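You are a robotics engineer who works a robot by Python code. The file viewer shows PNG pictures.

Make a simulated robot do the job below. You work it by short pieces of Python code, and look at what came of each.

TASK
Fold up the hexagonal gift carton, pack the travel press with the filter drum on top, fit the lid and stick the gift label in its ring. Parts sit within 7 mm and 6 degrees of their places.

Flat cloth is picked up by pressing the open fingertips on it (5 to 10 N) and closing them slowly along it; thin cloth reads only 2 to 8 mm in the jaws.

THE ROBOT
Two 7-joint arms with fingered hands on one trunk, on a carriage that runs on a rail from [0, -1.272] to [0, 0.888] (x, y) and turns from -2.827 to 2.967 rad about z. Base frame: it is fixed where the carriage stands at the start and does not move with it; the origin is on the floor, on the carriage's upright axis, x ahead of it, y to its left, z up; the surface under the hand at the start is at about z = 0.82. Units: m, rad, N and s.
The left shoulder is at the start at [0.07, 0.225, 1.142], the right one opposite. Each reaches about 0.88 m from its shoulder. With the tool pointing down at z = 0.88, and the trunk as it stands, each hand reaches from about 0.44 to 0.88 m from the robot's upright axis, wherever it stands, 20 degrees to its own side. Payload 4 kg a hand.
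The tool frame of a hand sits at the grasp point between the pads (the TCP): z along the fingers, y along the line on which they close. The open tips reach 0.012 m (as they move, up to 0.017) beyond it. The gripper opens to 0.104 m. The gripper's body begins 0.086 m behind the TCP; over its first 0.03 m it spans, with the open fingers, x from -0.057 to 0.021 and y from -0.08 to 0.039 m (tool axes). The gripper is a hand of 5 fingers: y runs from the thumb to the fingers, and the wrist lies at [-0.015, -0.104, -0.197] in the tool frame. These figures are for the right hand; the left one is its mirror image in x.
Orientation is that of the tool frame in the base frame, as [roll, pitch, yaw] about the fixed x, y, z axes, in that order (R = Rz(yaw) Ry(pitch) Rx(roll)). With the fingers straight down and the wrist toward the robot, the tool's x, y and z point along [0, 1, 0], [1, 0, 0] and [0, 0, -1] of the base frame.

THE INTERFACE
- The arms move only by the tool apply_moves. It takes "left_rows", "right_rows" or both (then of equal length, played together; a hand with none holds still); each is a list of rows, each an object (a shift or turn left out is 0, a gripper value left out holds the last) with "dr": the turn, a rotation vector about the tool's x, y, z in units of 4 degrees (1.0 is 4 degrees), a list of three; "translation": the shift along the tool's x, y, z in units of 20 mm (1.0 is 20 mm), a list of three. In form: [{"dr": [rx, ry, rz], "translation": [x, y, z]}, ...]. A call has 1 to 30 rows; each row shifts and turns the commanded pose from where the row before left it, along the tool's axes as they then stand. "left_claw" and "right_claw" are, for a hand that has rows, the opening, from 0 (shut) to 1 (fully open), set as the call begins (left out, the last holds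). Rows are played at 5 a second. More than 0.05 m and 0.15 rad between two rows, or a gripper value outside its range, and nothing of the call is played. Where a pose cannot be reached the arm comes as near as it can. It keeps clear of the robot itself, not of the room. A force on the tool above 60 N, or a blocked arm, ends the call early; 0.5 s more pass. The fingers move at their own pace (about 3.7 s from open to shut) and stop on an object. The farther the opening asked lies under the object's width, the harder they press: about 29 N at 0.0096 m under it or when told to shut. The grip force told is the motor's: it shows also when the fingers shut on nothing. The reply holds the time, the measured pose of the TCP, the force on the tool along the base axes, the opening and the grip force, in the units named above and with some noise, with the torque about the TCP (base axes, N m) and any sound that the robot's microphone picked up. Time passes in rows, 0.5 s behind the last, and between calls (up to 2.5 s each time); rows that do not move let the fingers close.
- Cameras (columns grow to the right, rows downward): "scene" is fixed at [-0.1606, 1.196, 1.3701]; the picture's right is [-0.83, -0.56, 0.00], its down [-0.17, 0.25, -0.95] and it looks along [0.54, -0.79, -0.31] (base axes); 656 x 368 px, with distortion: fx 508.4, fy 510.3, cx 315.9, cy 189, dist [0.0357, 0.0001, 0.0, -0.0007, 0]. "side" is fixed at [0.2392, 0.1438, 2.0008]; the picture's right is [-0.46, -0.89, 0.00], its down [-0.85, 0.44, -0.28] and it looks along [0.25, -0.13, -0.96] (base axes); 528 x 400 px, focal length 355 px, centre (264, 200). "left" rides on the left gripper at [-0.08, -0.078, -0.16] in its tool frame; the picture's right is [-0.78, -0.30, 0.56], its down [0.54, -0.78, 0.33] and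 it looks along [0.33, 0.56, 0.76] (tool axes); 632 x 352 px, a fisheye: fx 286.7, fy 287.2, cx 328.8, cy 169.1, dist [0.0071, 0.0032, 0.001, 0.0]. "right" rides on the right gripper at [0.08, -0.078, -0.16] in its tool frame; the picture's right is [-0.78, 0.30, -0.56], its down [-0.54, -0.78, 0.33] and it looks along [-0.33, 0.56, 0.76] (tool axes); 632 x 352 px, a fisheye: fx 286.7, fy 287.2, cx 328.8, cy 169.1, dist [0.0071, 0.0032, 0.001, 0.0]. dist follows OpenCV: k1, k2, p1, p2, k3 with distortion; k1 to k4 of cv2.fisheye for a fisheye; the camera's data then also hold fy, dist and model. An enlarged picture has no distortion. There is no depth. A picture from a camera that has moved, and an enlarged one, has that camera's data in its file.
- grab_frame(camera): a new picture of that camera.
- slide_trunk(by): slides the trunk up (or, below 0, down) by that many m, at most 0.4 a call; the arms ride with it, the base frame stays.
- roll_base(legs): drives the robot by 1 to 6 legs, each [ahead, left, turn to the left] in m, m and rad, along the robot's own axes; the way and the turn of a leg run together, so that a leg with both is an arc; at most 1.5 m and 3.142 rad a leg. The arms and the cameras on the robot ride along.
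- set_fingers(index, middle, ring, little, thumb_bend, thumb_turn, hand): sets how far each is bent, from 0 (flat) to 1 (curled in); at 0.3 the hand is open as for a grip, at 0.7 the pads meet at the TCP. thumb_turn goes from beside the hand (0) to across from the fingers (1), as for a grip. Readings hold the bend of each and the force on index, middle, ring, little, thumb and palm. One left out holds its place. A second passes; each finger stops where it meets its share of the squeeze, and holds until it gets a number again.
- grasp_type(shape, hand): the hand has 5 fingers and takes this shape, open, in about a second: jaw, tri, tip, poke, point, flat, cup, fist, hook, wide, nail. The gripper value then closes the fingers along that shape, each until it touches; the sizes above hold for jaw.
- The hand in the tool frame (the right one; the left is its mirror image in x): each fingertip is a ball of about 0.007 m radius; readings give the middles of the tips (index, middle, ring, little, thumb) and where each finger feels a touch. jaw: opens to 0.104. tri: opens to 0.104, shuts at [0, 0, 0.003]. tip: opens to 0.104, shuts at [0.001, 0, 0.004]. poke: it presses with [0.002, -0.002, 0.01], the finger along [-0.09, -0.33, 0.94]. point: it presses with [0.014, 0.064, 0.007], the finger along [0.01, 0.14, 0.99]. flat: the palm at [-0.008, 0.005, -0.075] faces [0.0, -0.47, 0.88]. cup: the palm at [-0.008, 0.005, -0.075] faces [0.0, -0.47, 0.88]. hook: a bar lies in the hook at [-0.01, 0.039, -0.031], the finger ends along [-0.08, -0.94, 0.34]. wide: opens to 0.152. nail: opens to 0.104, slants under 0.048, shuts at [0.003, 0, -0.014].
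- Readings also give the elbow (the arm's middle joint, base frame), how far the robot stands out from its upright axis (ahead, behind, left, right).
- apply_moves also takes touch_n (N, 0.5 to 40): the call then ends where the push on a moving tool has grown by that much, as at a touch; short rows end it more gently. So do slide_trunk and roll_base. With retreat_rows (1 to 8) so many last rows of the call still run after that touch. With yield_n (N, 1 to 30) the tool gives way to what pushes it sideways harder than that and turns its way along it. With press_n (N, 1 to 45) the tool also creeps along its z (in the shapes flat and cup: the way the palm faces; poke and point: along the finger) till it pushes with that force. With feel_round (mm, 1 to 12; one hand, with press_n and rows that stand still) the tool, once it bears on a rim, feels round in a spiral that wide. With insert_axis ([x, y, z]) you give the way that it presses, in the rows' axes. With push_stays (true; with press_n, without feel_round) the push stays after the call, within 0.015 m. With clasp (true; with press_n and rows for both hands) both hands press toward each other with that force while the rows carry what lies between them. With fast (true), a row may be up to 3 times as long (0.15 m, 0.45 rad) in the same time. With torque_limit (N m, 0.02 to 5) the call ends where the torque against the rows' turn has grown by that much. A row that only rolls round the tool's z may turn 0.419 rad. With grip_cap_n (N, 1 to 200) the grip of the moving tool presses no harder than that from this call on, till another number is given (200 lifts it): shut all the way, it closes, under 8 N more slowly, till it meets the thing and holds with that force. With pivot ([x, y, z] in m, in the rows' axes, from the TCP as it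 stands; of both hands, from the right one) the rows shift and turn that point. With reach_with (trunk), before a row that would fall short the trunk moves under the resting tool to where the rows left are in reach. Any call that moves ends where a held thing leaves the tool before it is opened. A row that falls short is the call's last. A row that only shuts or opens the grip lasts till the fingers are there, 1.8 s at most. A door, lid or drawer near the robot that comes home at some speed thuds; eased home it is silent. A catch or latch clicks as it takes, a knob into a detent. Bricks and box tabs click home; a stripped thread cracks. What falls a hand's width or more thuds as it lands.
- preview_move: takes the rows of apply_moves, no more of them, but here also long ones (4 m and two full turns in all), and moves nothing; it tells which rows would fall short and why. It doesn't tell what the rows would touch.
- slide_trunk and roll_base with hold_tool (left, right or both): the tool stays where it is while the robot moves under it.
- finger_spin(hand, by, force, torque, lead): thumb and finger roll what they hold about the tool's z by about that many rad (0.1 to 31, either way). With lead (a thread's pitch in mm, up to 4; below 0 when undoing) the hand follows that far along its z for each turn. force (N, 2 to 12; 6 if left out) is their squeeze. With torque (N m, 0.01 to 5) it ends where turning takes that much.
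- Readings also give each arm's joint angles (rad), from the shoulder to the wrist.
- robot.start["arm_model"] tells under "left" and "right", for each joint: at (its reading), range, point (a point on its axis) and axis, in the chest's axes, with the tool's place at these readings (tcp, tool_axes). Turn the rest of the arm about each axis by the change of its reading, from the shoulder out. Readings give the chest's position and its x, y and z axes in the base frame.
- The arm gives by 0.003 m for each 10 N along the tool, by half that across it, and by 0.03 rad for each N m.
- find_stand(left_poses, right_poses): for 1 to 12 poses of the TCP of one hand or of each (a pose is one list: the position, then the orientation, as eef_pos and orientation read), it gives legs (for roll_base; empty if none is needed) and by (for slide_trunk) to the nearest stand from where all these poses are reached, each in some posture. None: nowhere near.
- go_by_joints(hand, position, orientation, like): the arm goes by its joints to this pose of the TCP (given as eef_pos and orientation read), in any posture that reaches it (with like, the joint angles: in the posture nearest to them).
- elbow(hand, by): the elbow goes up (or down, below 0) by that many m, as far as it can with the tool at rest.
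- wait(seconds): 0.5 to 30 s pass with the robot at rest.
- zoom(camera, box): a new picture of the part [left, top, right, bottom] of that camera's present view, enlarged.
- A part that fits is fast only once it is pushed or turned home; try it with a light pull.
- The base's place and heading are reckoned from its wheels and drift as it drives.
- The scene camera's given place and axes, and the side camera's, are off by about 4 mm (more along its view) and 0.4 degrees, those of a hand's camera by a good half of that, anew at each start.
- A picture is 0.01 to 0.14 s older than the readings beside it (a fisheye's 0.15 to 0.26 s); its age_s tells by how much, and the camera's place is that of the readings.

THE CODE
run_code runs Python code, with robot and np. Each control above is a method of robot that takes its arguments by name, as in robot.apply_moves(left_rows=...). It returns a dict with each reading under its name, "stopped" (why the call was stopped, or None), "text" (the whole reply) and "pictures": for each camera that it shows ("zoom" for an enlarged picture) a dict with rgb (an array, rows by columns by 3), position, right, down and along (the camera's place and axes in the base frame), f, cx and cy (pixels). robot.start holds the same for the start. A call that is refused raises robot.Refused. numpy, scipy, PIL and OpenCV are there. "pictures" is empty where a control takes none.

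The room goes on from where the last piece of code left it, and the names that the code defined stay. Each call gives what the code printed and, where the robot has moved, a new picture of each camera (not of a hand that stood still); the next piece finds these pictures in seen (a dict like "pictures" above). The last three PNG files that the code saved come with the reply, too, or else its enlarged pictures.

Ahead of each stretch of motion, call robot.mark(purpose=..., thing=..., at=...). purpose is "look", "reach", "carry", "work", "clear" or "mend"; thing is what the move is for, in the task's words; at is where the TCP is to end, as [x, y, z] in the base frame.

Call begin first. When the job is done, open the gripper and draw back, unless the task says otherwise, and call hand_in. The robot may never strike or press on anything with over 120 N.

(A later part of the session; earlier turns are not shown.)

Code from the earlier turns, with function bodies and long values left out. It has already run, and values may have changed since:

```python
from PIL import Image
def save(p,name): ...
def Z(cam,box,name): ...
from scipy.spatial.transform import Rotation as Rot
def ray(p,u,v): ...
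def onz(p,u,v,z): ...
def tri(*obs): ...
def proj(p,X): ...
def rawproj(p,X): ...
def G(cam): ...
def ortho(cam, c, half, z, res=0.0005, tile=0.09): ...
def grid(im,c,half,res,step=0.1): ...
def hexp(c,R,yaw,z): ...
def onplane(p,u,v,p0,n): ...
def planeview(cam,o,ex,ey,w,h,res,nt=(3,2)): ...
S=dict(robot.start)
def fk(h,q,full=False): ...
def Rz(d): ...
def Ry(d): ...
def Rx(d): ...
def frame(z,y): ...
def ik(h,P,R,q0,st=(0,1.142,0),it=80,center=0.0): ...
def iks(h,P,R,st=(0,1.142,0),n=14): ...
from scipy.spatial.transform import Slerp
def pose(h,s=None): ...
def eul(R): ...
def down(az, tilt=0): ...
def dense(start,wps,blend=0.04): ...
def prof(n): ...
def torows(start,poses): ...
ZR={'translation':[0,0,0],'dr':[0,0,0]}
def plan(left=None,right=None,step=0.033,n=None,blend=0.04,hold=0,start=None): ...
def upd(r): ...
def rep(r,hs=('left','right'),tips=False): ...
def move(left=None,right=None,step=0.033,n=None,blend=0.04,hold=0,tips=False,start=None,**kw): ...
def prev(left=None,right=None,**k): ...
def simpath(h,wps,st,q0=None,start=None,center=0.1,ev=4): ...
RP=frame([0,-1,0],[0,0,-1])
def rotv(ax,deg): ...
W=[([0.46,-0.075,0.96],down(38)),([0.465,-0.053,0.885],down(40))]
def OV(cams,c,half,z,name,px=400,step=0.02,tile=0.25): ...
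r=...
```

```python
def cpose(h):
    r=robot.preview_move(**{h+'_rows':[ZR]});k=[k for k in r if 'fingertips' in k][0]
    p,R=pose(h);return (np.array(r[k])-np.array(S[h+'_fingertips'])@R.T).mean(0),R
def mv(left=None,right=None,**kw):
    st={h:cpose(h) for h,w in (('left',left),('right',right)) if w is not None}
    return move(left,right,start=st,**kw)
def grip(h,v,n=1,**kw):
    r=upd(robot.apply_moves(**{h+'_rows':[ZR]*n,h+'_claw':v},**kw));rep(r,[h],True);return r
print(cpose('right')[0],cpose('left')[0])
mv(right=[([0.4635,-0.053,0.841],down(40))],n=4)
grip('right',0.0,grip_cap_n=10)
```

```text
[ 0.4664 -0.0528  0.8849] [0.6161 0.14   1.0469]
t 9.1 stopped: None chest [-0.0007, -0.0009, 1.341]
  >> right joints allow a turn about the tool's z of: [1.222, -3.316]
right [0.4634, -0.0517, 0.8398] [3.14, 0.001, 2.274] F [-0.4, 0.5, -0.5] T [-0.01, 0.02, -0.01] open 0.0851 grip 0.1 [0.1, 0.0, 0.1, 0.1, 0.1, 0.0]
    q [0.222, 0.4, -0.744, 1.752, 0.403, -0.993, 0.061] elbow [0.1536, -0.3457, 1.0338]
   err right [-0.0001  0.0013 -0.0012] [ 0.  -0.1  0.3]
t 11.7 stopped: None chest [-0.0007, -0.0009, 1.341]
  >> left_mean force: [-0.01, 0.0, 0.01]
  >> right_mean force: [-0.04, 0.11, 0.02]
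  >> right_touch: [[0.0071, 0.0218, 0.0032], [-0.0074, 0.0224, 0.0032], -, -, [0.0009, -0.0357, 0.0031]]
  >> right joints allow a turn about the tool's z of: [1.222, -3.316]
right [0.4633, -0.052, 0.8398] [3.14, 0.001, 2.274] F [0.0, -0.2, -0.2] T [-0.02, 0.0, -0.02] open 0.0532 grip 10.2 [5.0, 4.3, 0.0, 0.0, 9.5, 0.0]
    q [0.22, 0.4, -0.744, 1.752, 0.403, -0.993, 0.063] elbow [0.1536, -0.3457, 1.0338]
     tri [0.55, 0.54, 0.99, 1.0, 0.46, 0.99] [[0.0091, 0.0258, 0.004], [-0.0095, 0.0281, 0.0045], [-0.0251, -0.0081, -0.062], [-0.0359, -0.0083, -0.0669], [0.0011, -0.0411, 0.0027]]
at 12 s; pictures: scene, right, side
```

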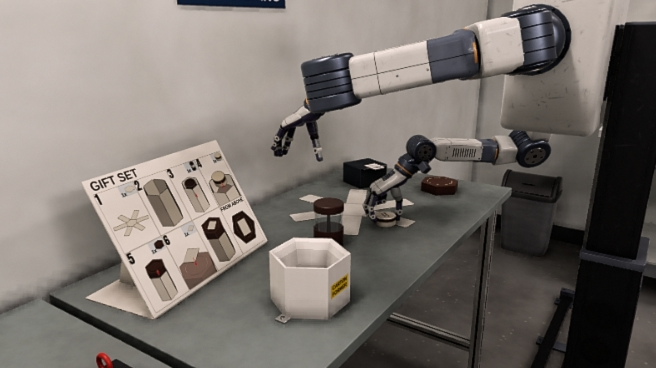

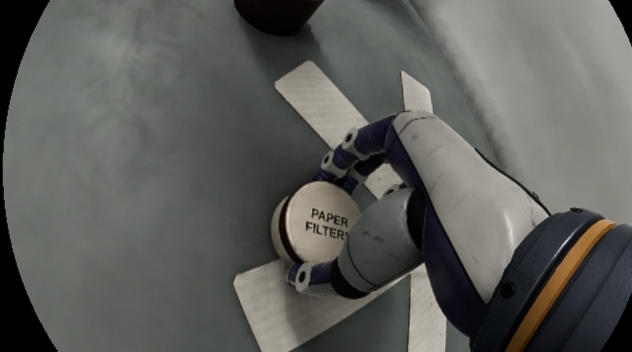

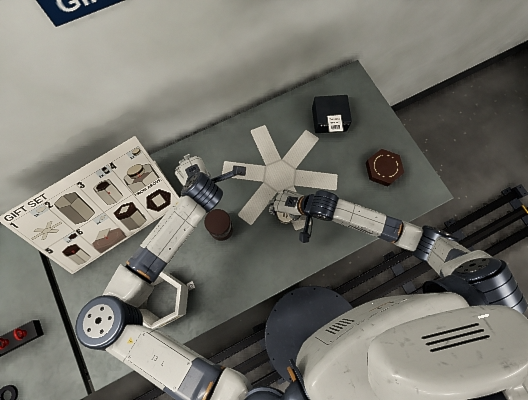

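```python
robot.mark(purpose='reach',thing='hexagonal gift carton',at=[0.599,-0.106,0.833])
r=upd(robot.grasp_type(shape='tri',hand='left'))
WL=[([0.605,-0.05,0.99],down(-25)),([0.599,-0.106,0.89],down(-35)),([0.599,-0.106,0.845],down(-35))]
WR=[([0.463,-0.06,0.93],down(40)),([0.46,-0.36,1.12],down(25))]
prev(left=WL,right=WR)
r=mv(left=WL,right=WR,left_claw=0.8,tips=True)
OV(['left','side','right'],(0.60,-0.106),0.1,0.822,'a.png')
```

```text
16 every row is in reach
left fingertips at the last pose, as now bent (base frame): [[0.642, -0.146, 0.841], [0.652, -0.133, 0.84], [0.607, -0.081, 0.895], [0.612, -0.071, 0.9], [0.55, -0.072, 0.842]]
right fingertips at the last pose, as now bent (base frame): [[0.481, -0.342, 1.117], [0.489, -0.357, 1.117], [0.465, -0.386, 1.186], [0.471, -0.397, 1.191], [0.423, -0.378, 1.118]]
t 16.3 stopped: None chest [-0.0006, -0.0009, 1.3411]
  >> right_touch: [[0.0071, 0.022, 0.0039], [-0.0079, 0.0244, 0.0048], -, -, [0.0001, -0.0346, 0.003]]
  >> left joints allow a turn about the tool's z of: [0.175, -1.047]
  >> right joints allow a turn about the tool's z of: [1.396, -3.316]
left [0.5996, -0.1062, 0.8444] [-3.139, 0.001, 0.958] F [-1.1, -0.5, 0.0] T [-0.01, 0.0, 0.01] open 0.0855 grip 0.1 [0.0, 0.0, 0.0, 0.0, 0.0, 0.0]
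    q [1.059, 0.023, -1.714, 0.977, 0.744, -0.634, 0.756] elbow [0.3659, 0.215, 1.1707]
     tri [0.38, 0.38, 0.95, 0.96, 0.37, 0.98] [[-0.0095, 0.0494, 0.004], [0.0081, 0.0479, 0.0037], [0.0244, -0.0065, -0.0546], [0.0365, -0.0074, -0.0621], [0.0003, -0.0491, 0.0027]]
right [0.4604, -0.3605, 1.121] [-3.139, -0.004, 2.005] F [0.4, -0.5, -1.1] T [0.02, -0.01, -0.02] open 0.0512 grip 10.0 [4.9, 4.1, 0.1, 0.0, 9.2, 0.1]
    q [0.061, 1.112, 0.161, 2.117, 1.253, -1.344, 0.026] elbow [0.0985, -0.5328, 1.195]
     tri [0.55, 0.54, 1.0, 1.0, 0.47, 1.0] [[0.009, 0.0263, 0.0042], [-0.0095, 0.0281, 0.0045], [-0.0242, -0.0051, -0.0647], [-0.0364, -0.0053, -0.071], [0.0011, -0.0411, 0.0027]]
   err left [ 0.0006 -0.0002 -0.0006] [ 0.   0.2 -0.1]
   err right [ 0.0004 -0.0005  0.001 ] [ 0.1  0.2 -0.1]
at 16 s; pictures: scene, right, left, side, a.png
```

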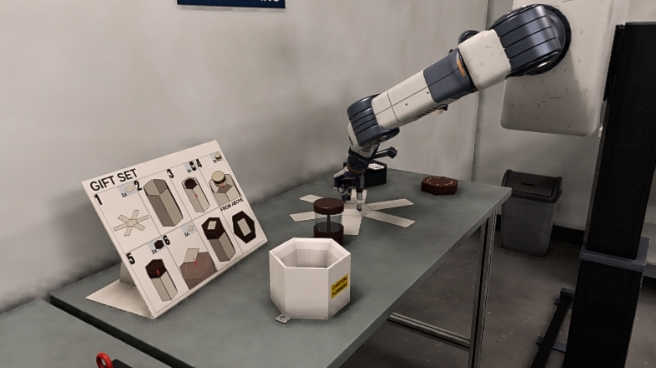

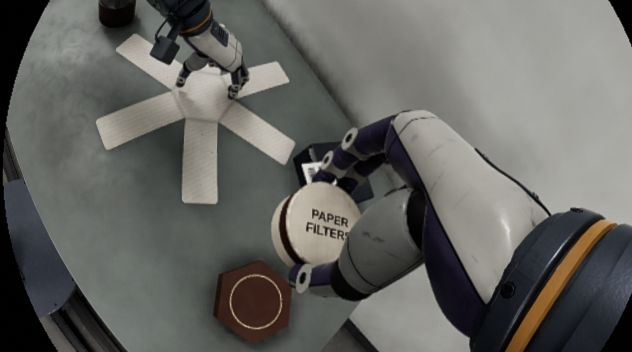

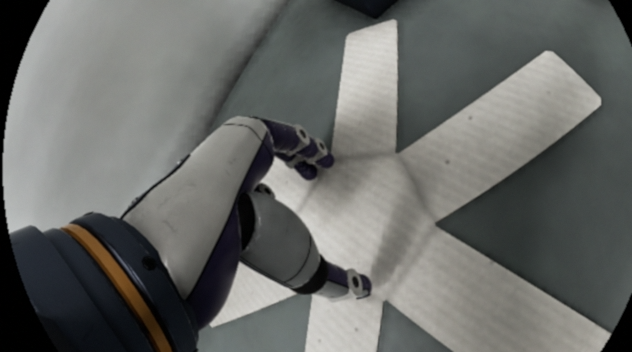

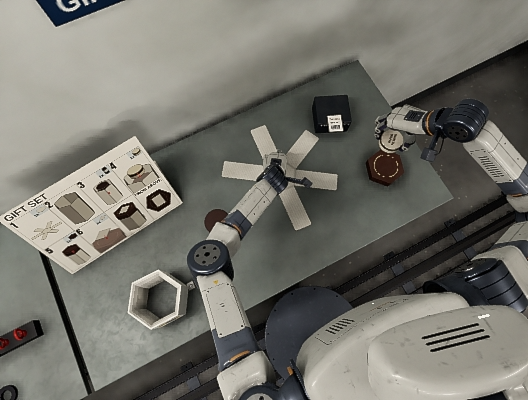

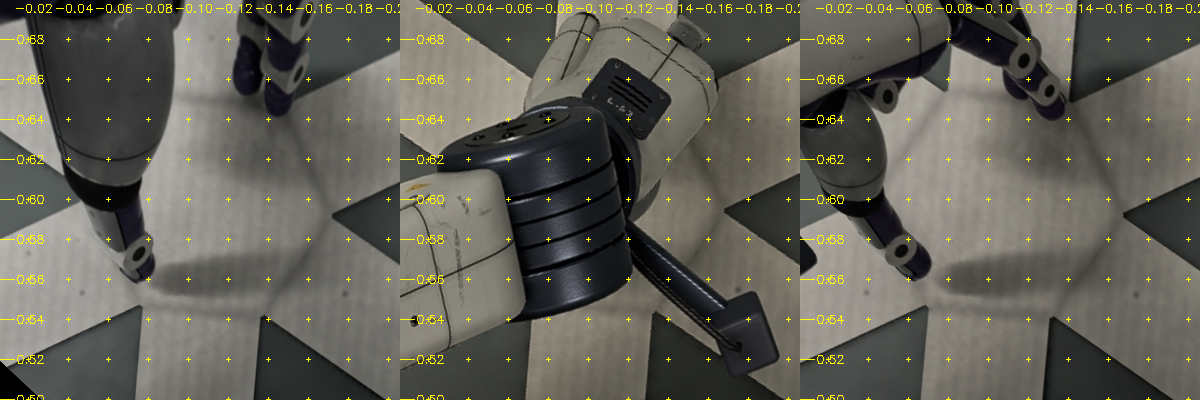

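```python
OV(['side'],(0.40,0.42),0.1,0.93,'b.png',px=800)
r=mv(left=[([0.599,-0.106,0.828],down(-35))],n=6,touch_n=3,tips=True)
robot.mark(purpose='work',thing='hexagonal gift carton',at=[0.383,-0.106,0.832])
z=cpose('left')[0][2];print(z)
r=mv(left=[([0.55,-0.106,z],down(-34))],n=5,press_n=5,tips=True)
OV(['side','right'],(0.55,-0.106),0.22,0.822,'a.png',px=550,step=0.05)
```

```text
t 17.9 stopped: stopped in row 6 (left hand): the force on the tool changed by as much as was asked; the commanded pose now lies on the row's line, as far along as the tool got chest [-0.0007, -0.001, 1.341]
  >> left_touch: [-, [0.0129, 0.0494, 0.0127], -, -, -]
  >> right_touch: [[0.0065, 0.0222, 0.004], [-0.0064, 0.0238, 0.0037], -, -, [0.0005, -0.036, 0.0031]]
  >> left joints allow a turn about the tool's z of: [0.175, -0.873]
  >> stopped in row 6 (left hand): the force on the tool changed by as much as was asked; the commanded pose now lies on the row's line, as far along as the tool got
left [0.5988, -0.106, 0.8338] [-3.141, -0.001, 0.958] F [0.4, 0.6, 1.4] T [0.02, 0.0, 0.0] open 0.0852 grip 0.0 [0.0, 0.8, 0.0, 0.0, 0.0, 0.1]
    q [1.038, 0.009, -1.714, 0.939, 0.737, -0.607, 0.744] elbow [0.3614, 0.2079, 1.1682]
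     tri [0.38, 0.38, 0.95, 0.96, 0.37, 0.98] [[-0.0095, 0.0494, 0.004], [0.0081, 0.0479, 0.0037], [0.0244, -0.0065, -0.0546], [0.0365, -0.0074, -0.0621], [0.0003, -0.0491, 0.0027]]
   err left [-0.0002  0.      0.0058] [ 0.1 -0.  -0.1]
0.8329321199670086
t 19.5 stopped: None chest [-0.0016, 0.0006, 1.3422]
  >> left_touch: [-, [0.0106, 0.0474, 0.0108], -, -, -]
  >> right_touch: [[0.007, 0.0223, 0.0046], [-0.0072, 0.0231, 0.0046], -, -, [0.0008, -0.0361, 0.0029]]
  >> left joints allow a turn about the tool's z of: [0.349, -1.047]
left [0.5506, -0.1058, 0.8326] [3.13, -0.003, 0.978] F [-0.4, 0.2, 4.7] T [-0.06, -0.14, -0.01] open 0.0836 grip 0.0 [0.1, 3.9, 0.0, 0.0, 0.0, 0.1]
    q [0.981, 0.091, -1.689, 1.176, 0.506, -0.735, 0.949] elbow [0.3525, 0.2351, 1.1514]
     tri [0.38, 0.4, 0.96, 0.97, 0.37, 0.98] [[-0.0095, 0.0494, 0.004], [0.009, 0.0469, 0.0028], [0.0257, -0.0079, -0.0558], [0.0354, -0.0081, -0.0627], [-0.0004, -0.0538, 0.0026]]
   err left [ 0.0006  0.0002 -0.0003] [-0.2 -0.6  0. ]
at 19 s; pictures: scene, left, side, b.png, a.png
```

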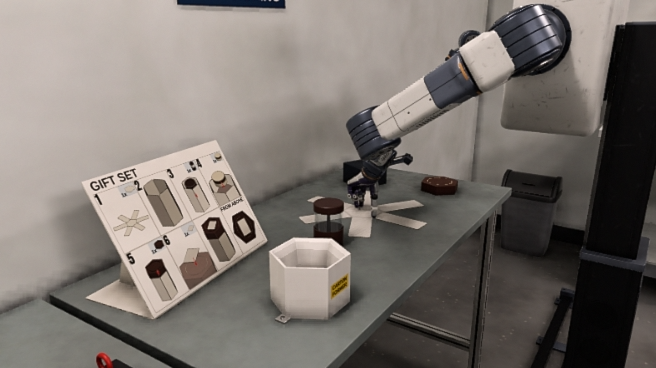

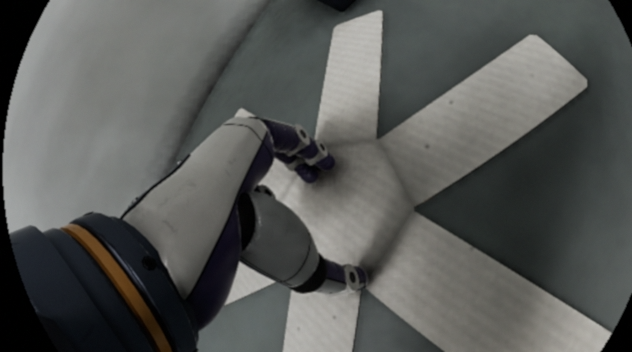

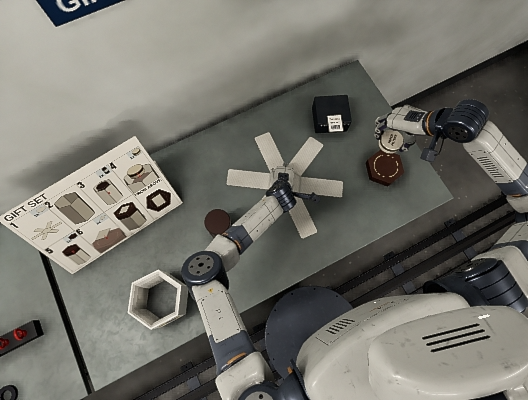

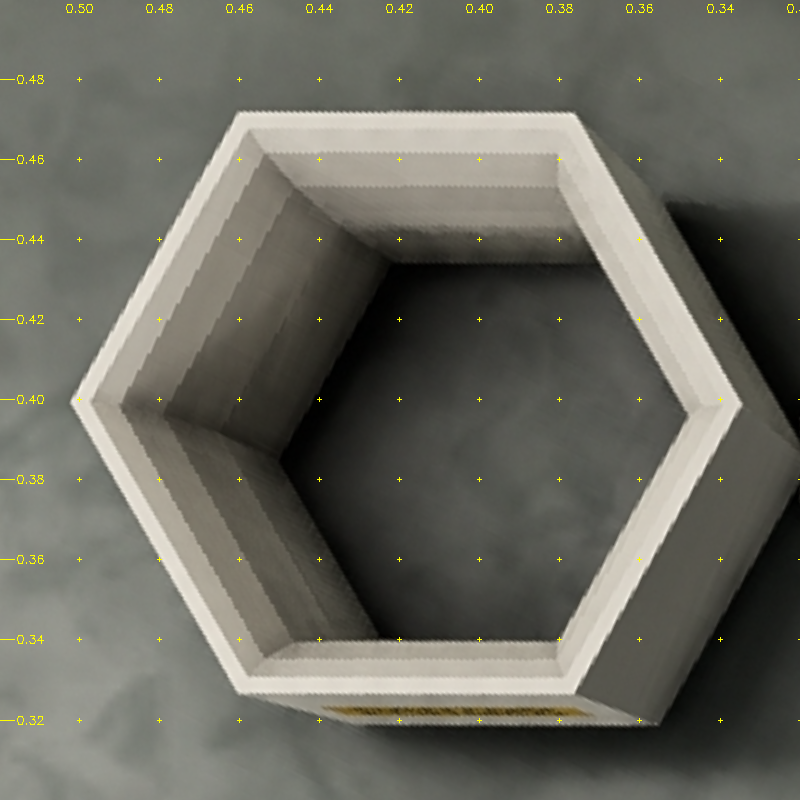

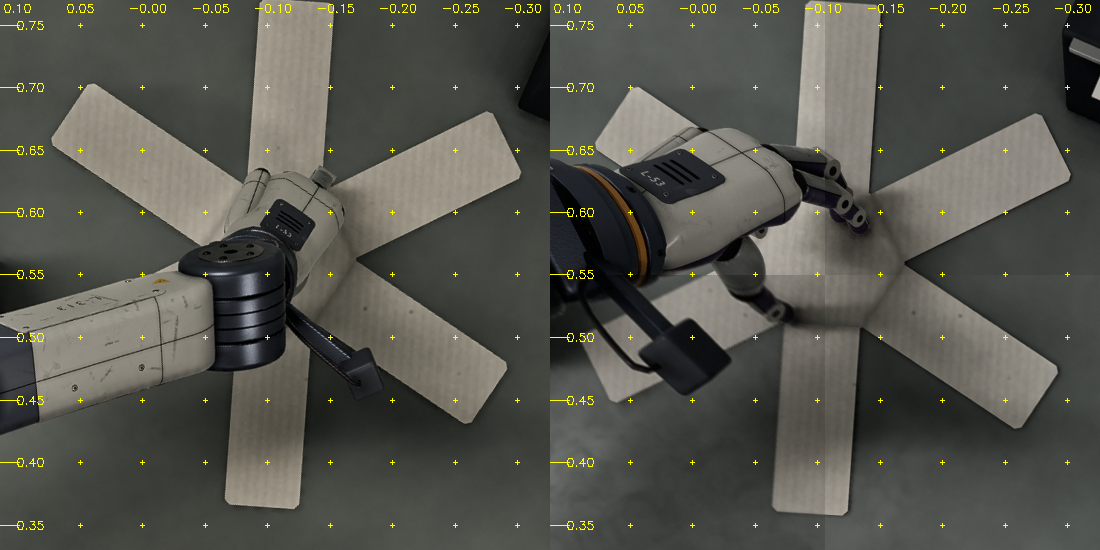

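```python
robot.mark(purpose='work',thing='hexagonal gift carton',at=[0.366,-0.106,0.832])
p,R=cpose('left');print(p)
r=move(left=[([0.366,-0.106,p[2]],down(-32))],start={'left':(p,down(-34))},n=13,press_n=5,tips=True)
OV(['side','right'],(0.383,-0.106),0.22,0.822,'a.png',px=550,step=0.05)
```

```text
[ 0.5507 -0.1065  0.8301]
t 22.5 stopped: None chest [-0.0012, 0.0008, 1.3424]
  >> left_touch: [-, [0.0113, 0.0498, 0.012], -, -, -]
  >> right_touch: [[0.0066, 0.0218, 0.0041], [-0.0062, 0.0232, 0.0035], -, -, [0.001, -0.0361, 0.0028]]
  >> left joints allow a turn about the tool's z of: [1.222, -1.047]
left [0.3677, -0.1073, 0.8324] [3.127, 0.0, 1.021] F [2.7, 0.8, 6.6] T [-0.14, -0.36, 0.03] open 0.0837 grip 0.0 [0.0, 7.0, 0.0, 0.0, 0.0, 0.1]
    q [0.716, 0.209, -1.698, 1.716, 0.063, -1.169, 1.246] elbow [0.2887, 0.2792, 1.0865]
     tri [0.38, 0.38, 0.95, 0.96, 0.38, 0.98] [[-0.0095, 0.0494, 0.004], [0.0093, 0.0496, 0.0044], [0.0248, -0.0067, -0.0548], [0.0357, -0.0084, -0.0621], [0.0006, -0.0484, 0.0029]]
   err left [ 0.0017 -0.0013  0.0023] [-0.4 -0.7  0.5]
at 23 s; pictures: scene, left, side, a.png
```

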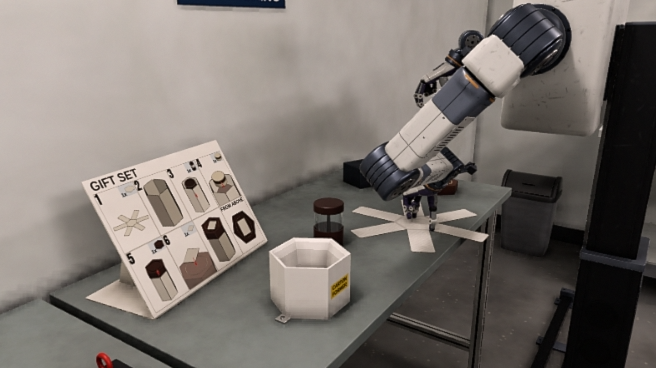

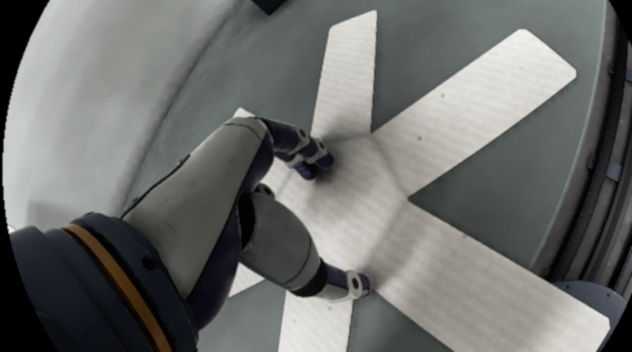

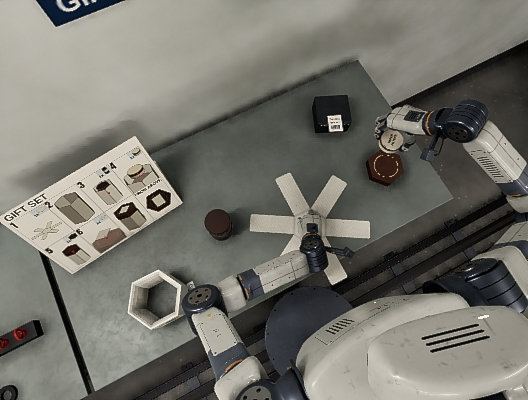

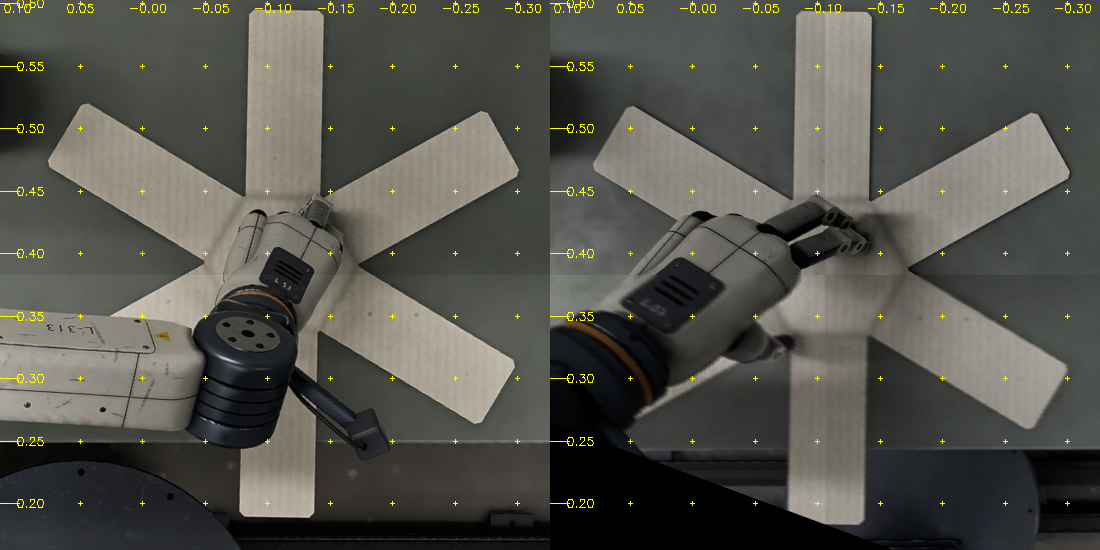

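```python
p,R=cpose('left')
sl=Slerp([0,1],Rot.from_matrix([R,RP]))
WL=[([0.368,-0.10,0.875],sl(0.03).as_matrix()),([0.31,-0.04,0.925],sl(0.6).as_matrix()),([0.208,-0.035,0.915],RP),([0.208,-0.045,0.821],RP)]
q=simpath('left',WL,(0,1.342,0))
prev(left=WL)
```

```text
[ 0.37 -0.11  0.83] [ 0.68  0.21 -1.67  1.71  0.05 -1.17  1.22] e0.000 m0.62 [0.28 0.28 1.08]
[ 0.36 -0.09  0.88] [ 0.61  0.3  -1.43  1.9   0.24 -1.29  1.26] e0.000 m0.62 [0.26 0.31 1.07]
[ 0.34 -0.07  0.9 ] [ 0.5   0.39 -1.26  1.97  0.44 -1.3   1.44] e0.000 m0.54 [0.23 0.34 1.06]
[ 0.32 -0.05  0.92] [ 0.38  0.48 -1.1   2.04  0.63 -1.26  1.64] e0.000 m0.47 [0.19 0.37 1.06]
[ 0.29 -0.04  0.92] [ 0.21  0.56 -0.96  2.1   0.77 -1.17  1.84] e0.000 m0.42 [0.14 0.39 1.05]
[ 0.25 -0.04  0.92] [-0.07  0.59 -0.83  2.13  0.84 -1.03  2.01] e0.000 m0.38 [0.06 0.4  1.05]
[ 0.21 -0.04  0.9 ] [-0.34  0.56 -0.71  2.1   0.93 -0.86  2.06] e0.000 m0.41 [-0.01  0.4   1.06]
[ 0.21 -0.05  0.82] [-0.31  0.48 -0.76  1.81  1.07 -0.72  1.83] e0.000 m0.71 [-0.01  0.37  1.04]
27 every row is in reach
left fingertips at the last pose, as now bent (base frame): [[0.215, -0.047, 0.771], [0.197, -0.047, 0.771], [0.182, 0.012, 0.827], [0.171, 0.019, 0.829], [0.207, -0.046, 0.869]]
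at 23 s; pictures: scene, side
```

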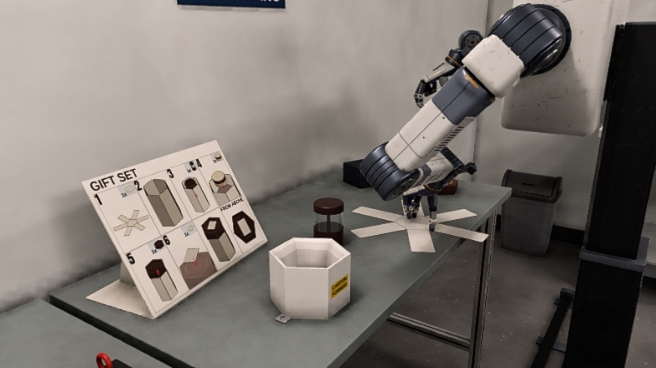

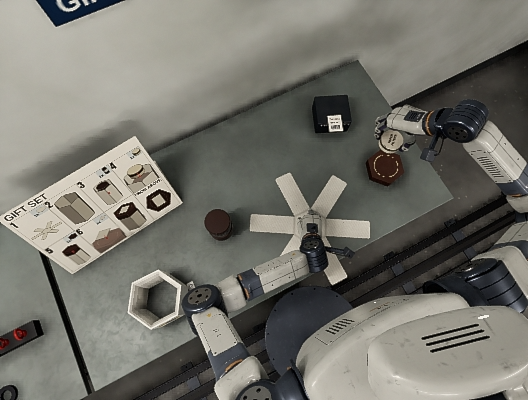

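```python
robot.mark(purpose='reach',thing='hexagonal gift carton',at=[0.21,-0.104,0.821])
r=mv(left=WL,left_claw=0.35,tips=True)
OV(['left','side','right'],(0.23,-0.08),0.08,0.8215,'a.png')
Image.fromarray(planeview('scene',[0.208,0.2,1.0],[0,-1,0],[0,0,-1],0.4,0.28,0.0005,(1,1))).save('b.png')
```

```text
t 28.4 stopped: None chest [-0.0003, -0.001, 1.3416]
  >> right_touch: [[0.0074, 0.0225, 0.0047], [-0.0077, 0.023, 0.0028], -, -, [0.0007, -0.0366, 0.004]]
  >> left joints allow a turn about the tool's z of: [6.283, -2.443]
left [0.2099, -0.0446, 0.8226] [-1.577, -0.007, 3.135] F [0.1, -0.2, -0.5] T [-0.01, -0.01, 0.0] open 0.0345 grip 0.2 [0.1, 0.1, 0.1, 0.0, 0.0, 0.0]
    q [-0.082, 0.627, -1.073, 1.815, 1.073, -0.527, 2.054] elbow [0.054, 0.4087, 1.0567]
     tri [0.56, 0.56, 0.95, 0.96, 0.57, 1.0] [[-0.0078, 0.0243, 0.0048], [0.0092, 0.0245, 0.0034], [0.0248, -0.0067, -0.0548], [0.0376, -0.0081, -0.0607], [0.0001, -0.0259, 0.0031]]
   err left [0.0019 0.0004 0.0016] [ 0.4  0.4 -0.4]
at 28 s; pictures: scene, right, left, side, a.png, b.png
```

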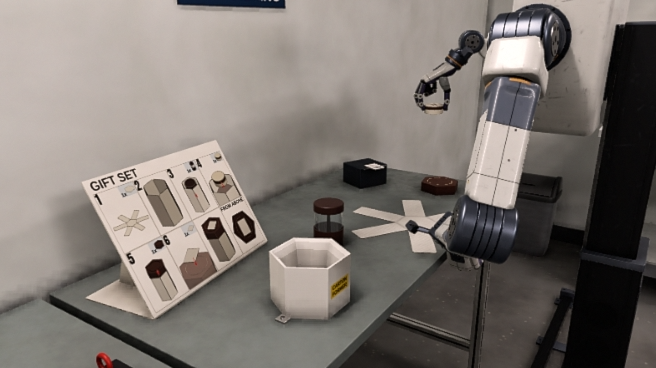

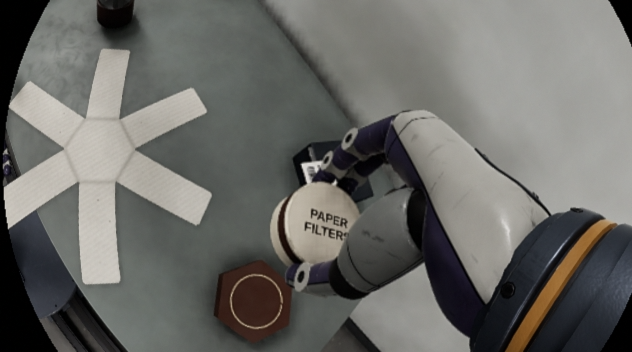

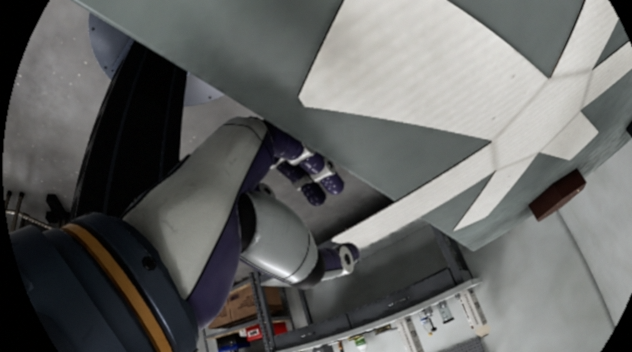

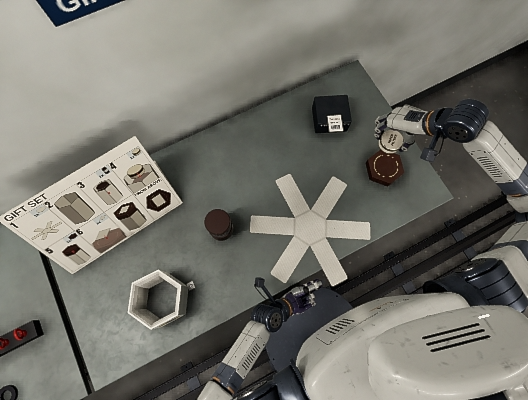

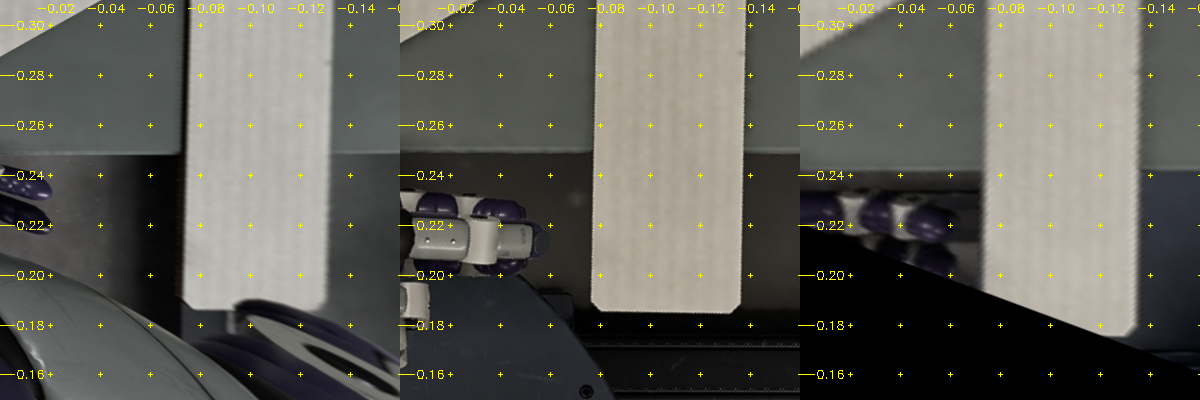

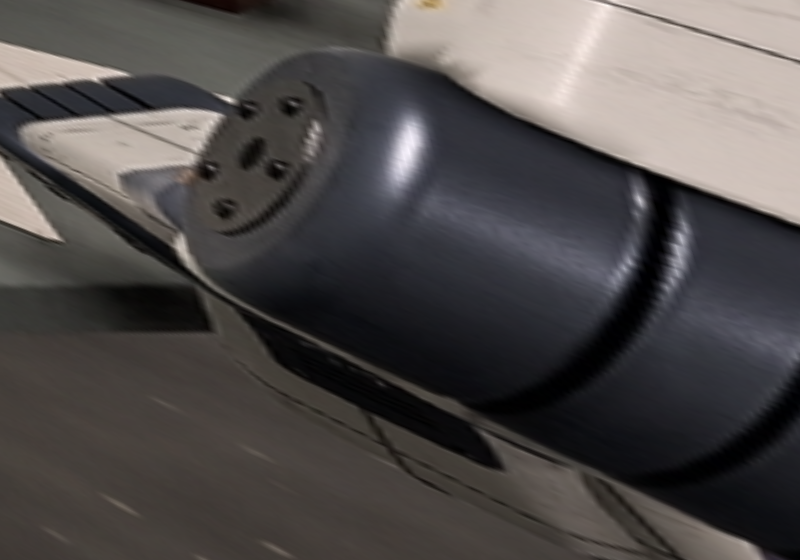

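```python
r=mv(left=[([0.2095,-0.102,0.8225],RP)],n=5)
r=grip('left',0.0)
OV(['side','right'],(0.383,-0.106),0.22,0.822,'a.png',px=550,step=0.05)
```

```text
t 29.9 stopped: None chest [-0.0006, -0.0009, 1.3416]
  >> right_touch: [[0.0067, 0.0223, 0.0036], [-0.0074, 0.0236, 0.002], -, -, [-0.0007, -0.0355, 0.0032]]
  >> left joints allow a turn about the tool's z of: [6.283, -2.443]
left [0.2113, -0.1027, 0.8226] [-1.567, -0.002, -3.14] F [0.7, 0.3, 0.0] T [-0.03, 0.02, -0.06] open 0.0345 grip 0.0 [0.0, 0.1, 0.0, 0.0, 0.0, 0.0]
    q [-0.094, 0.459, -1.061, 1.752, 0.909, -0.578, 2.149] elbow [0.052, 0.3585, 1.0299]
   err left [ 0.0018 -0.0007  0.0001] [-0.2  0.1  0.1]
t 31.7 stopped: None chest [-0.0004, -0.0009, 1.3416]
  >> left_mean force: [-0.11, 0.15, 0.01]
  >> left_touch: [[-0.0056, -0.0006, 0.0029], [0.0079, 0.0001, 0.0037], -, -, [0.0015, -0.0025, 0.0021]]
  >> right_mean force: [0.07, 0.03, -0.16]
  >> right_touch: [[0.0072, 0.0214, 0.0038], [-0.0068, 0.0232, 0.0036], -, -, [0.0006, -0.0356, 0.0031]]
  >> left joints allow a turn about the tool's z of: [6.283, -2.443]
left [0.2115, -0.1024, 0.8225] [-1.567, -0.002, -3.14] F [-0.4, 0.4, 0.3] T [0.01, -0.06, -0.02] open 0.0002 grip 29.3 [10.6, 13.8, 0.1, 0.1, 24.1, 0.0]
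    q [-0.094, 0.459, -1.061, 1.752, 0.909, -0.578, 2.149] elbow [0.052, 0.3585, 1.0299]
     tri [0.71, 0.71, 0.96, 0.97, 0.7, 1.0] [[-0.0054, 0.0037, 0.0029], [0.0078, 0.0037, 0.0043], [0.0253, -0.0064, -0.0572], [0.0355, -0.0078, -0.0632], [0.0, -0.0056, 0.0023]]
at 32 s; pictures: scene, left, side, a.png
```

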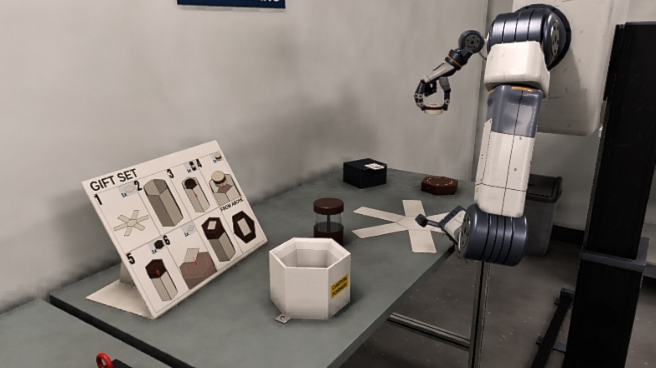

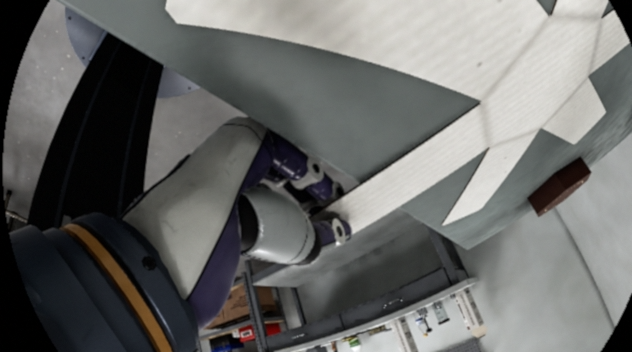

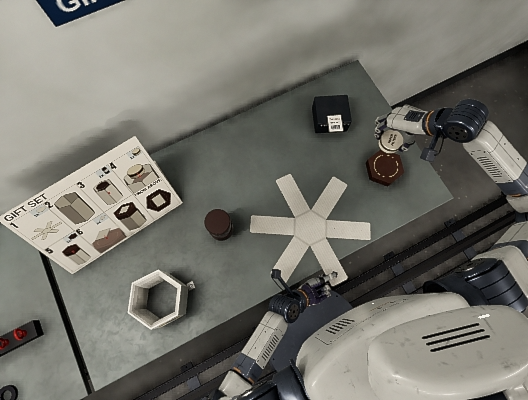

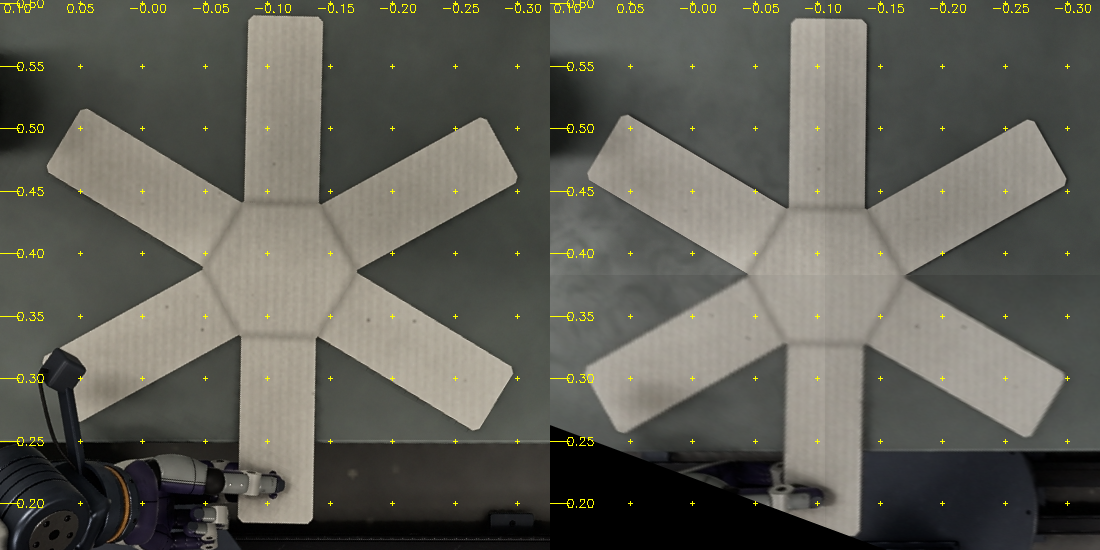

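```python
robot.mark(purpose='carry',thing='hexagonal gift carton',at=[0.222,0.425,0.932])
r=mv(left=[([0.212,-0.102,0.90],Ry(-4)@RP)],n=9,tips=True)
a=Z('scene',[320,140,500,260],'a.png')
```

```text
t 33.9 stopped: None chest [-0.0004, -0.0009, 1.3412]
  >> left_touch: [[-0.0086, 0.0015, 0.0027], [0.0091, -0.0004, 0.003], -, -, [0.0007, -0.0009, 0.0028]]
  >> right_touch: [[0.0073, 0.0226, 0.0035], [-0.0069, 0.0229, 0.0033], -, -, [0.0007, -0.0363, 0.0034]]
  >> left joints allow a turn about the tool's z of: [6.283, -2.443]
left [0.2117, -0.1037, 0.9005] [-1.573, 0.064, -3.142] F [-0.2, -0.1, -0.4] T [0.02, 0.02, 0.03] open 0.0002 grip 29.3 [15.3, 13.0, 0.1, 0.1, 28.1, 0.0]
    q [-0.166, 0.487, -0.986, 2.033, 0.679, -0.747, 2.332] elbow [0.0311, 0.3707, 1.0356]
     tri [0.7, 0.71, 1.0, 1.0, 0.7, 1.0] [[-0.0092, 0.0054, 0.0041], [0.0089, 0.0038, 0.0039], [0.0248, -0.0039, -0.0665], [0.0374, -0.0057, -0.0697], [-0.0013, -0.0063, 0.0017]]
   err left [-0.0003 -0.0017  0.0005] [ 0.1  0.3 -0. ]
at 34 s; pictures: scene, left, side, a.png
```

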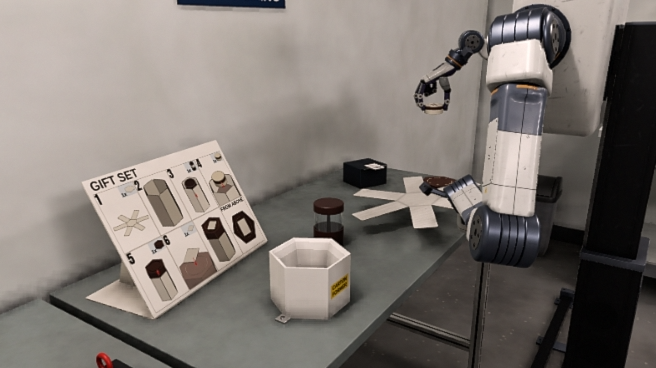

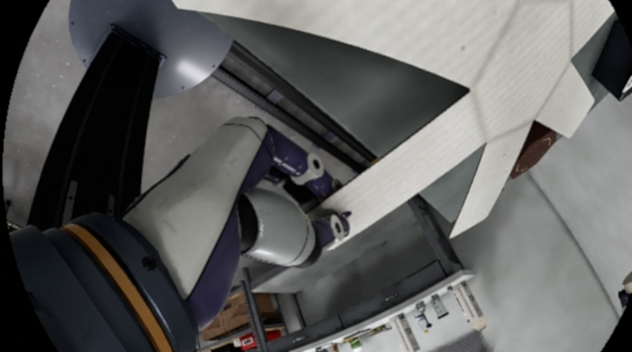

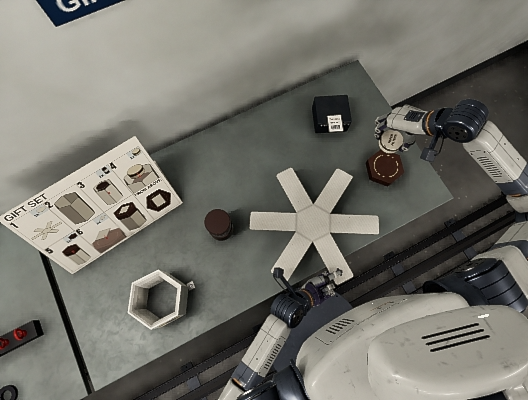

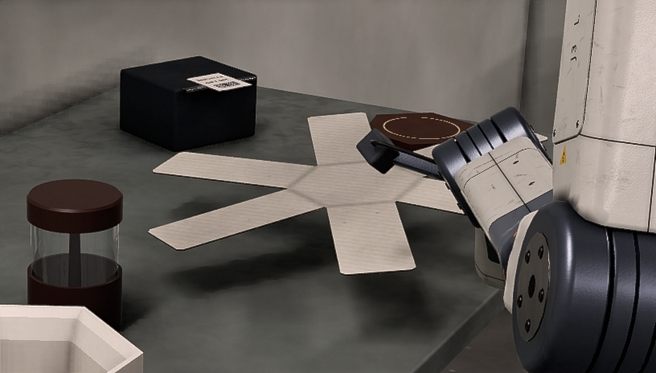

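```python
OFF={'scene':np.array([0.0135,-0.003,0]),'side':np.array([-0.002,-0.0005,0]),'left':np.zeros(3),'right':np.zeros(3)}
def ZC(cam,box,name):
    p=Z(cam,box,name);p['position']=np.array(p['position'])+OFF[cam];return p
a=ZC('scene',[340,165,460,240],'a.png');b=ZC('side',[235,160,390,290],'b.png')
```

```text
at 34 s; pictures: a.png, b.png
```

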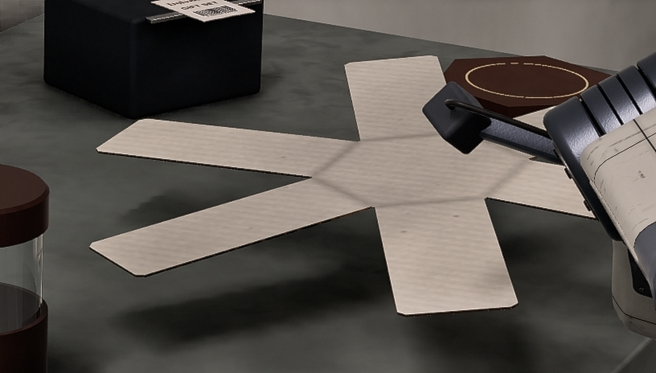

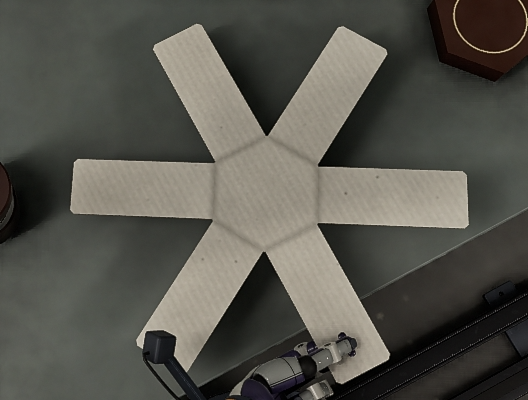

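```python
for n,s,t in (('tip0',(116,135),(176,35)),('tip60',(113,261),(72,186)),('tip-60',(391,59),(365,37)),('c30',(313,177),(217,163)),('c-30',(360,141),(268,137)),('c90',(374,206),(214,220)),('c150',(485,197),(264,251)),('tip120',(458,311),(159,357))):
    print(n,tri((a,*s),(b,*t)))
```

```text
tip0 (array([ 0.5883, -0.1149,  0.878 ]), [0.0008, 0.0008])
tip60 (array([0.4899, 0.0621, 0.8724]), [0.0005, 0.0005])
tip-60 (array([ 0.4843, -0.2882,  0.9022]), [0.0001, 0.0001])
c30 (array([ 0.4391, -0.0822,  0.8891]), [0.0009, 0.0009])
c-30 (array([ 0.4378, -0.1422,  0.8948]), [0.0008, 0.0008])
c90 (array([ 0.3868, -0.0496,  0.8917]), [0.0006, 0.0006])
c150 (array([ 0.3341, -0.0778,  0.8993]), [0.0003, 0.0003])
tip120 (array([0.2902, 0.0657, 0.8901]), [0.0004, 0.0004])
at 34 s; pictures: none, as the robot has not moved
```

```python
RC=Rz(1.2)@Rx(5)@Ry(-8)@RP
WL=[([0.218,-0.10,0.98],RC),([0.222,0.122,0.985],RC)]
prev(left=WL)
rows,PP=plan(left=WL)
if 'every row is in reach' in robot.preview_move(**rows)['text']:
    r=mv(left=WL,step=0.02,blend=0.03,tips=True)
    r=upd(robot.roll_base(legs=[[0,0.30,0]]));rep(r);print(r['robot x, y, heading'])
    a=ZC('scene',[200,180,430,320],'a.png');b=ZC('side',[70,220,240,375],'b.png')
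```

```text
12 every row is in reach
left fingertips at the last pose, as now bent (base frame): [[0.232, 0.119, 0.981], [0.214, 0.119, 0.979], [0.195, 0.188, 0.991], [0.183, 0.192, 0.991], [0.222, 0.12, 0.991]]
t 38.0 stopped: None chest [-0.0, -0.0009, 1.3402]
  >> left_touch: [[-0.0089, 0.001, 0.0033], [0.0086, -0.001, 0.003], -, -, [-0.0006, -0.0008, 0.0027]]
  >> right_touch: [[0.0066, 0.0216, 0.0047], [-0.0072, 0.0235, 0.0026], -, -, [0.0004, -0.0356, 0.003]]
  >> left joints allow a turn about the tool's z of: [6.283, -2.443]
left [0.2221, 0.1218, 0.9865] [-1.656, 0.145, -3.134] F [0.2, -0.4, -0.2] T [0.0, 0.04, -0.03] open 0.0002 grip 29.7 [15.2, 12.8, 0.1, 0.0, 28.0, 0.0]
    q [-0.312, 1.384, -0.745, 2.398, 1.264, -0.353, 2.08] elbow [0.058, 0.5563, 1.2629]
     tri [0.7, 0.71, 1.0, 1.0, 0.7, 1.0] [[-0.0092, 0.0054, 0.0041], [0.0089, 0.0038, 0.0039], [0.0248, -0.0039, -0.0665], [0.0374, -0.0057, -0.0697], [-0.0013, -0.0063, 0.0017]]
   err left [ 0.0001 -0.0002  0.0015] [-0.2 -0.3 -0.1]
t 40.6 stopped: None chest [0.0001, 0.3085, 1.341]
  >> left_touch: [[-0.009, 0.0007, 0.004], [0.0092, -0.0006, 0.0035], -, -, [-0.0007, -0.0007, 0.0031]]
  >> right_touch: [[0.0073, 0.0225, 0.0039], [-0.0068, 0.0235, 0.0041], -, -, [0.001, -0.0358, 0.003]]
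left [0.2222, 0.4309, 0.9858] [-1.66, 0.145, -3.133] F [-0.3, 0.5, 0.2] T [0.0, 0.03, 0.02] open 0.0002 grip 28.9 [14.8, 12.8, 0.0, 0.1, 27.3, 0.0]
    q [-0.312, 1.382, -0.742, 2.398, 1.25, -0.36, 2.096] elbow [0.0595, 0.861, 1.2628]
right [0.4596, -0.0525, 1.1215] [-3.137, -0.002, 2.002] F [0.7, 0.3, 0.1] T [-0.03, 0.0, 0.01] open 0.0509 grip 9.8 [5.4, 4.4, 0.0, 0.0, 9.1, 0.0]
    q [0.061, 1.112, 0.161, 2.119, 1.253, -1.344, 0.028] elbow [0.1015, -0.2251, 1.1937]
[0.0005, 0.3057, -0.002]
at 41 s; pictures: scene, right, left, side, a.png, b.png
```

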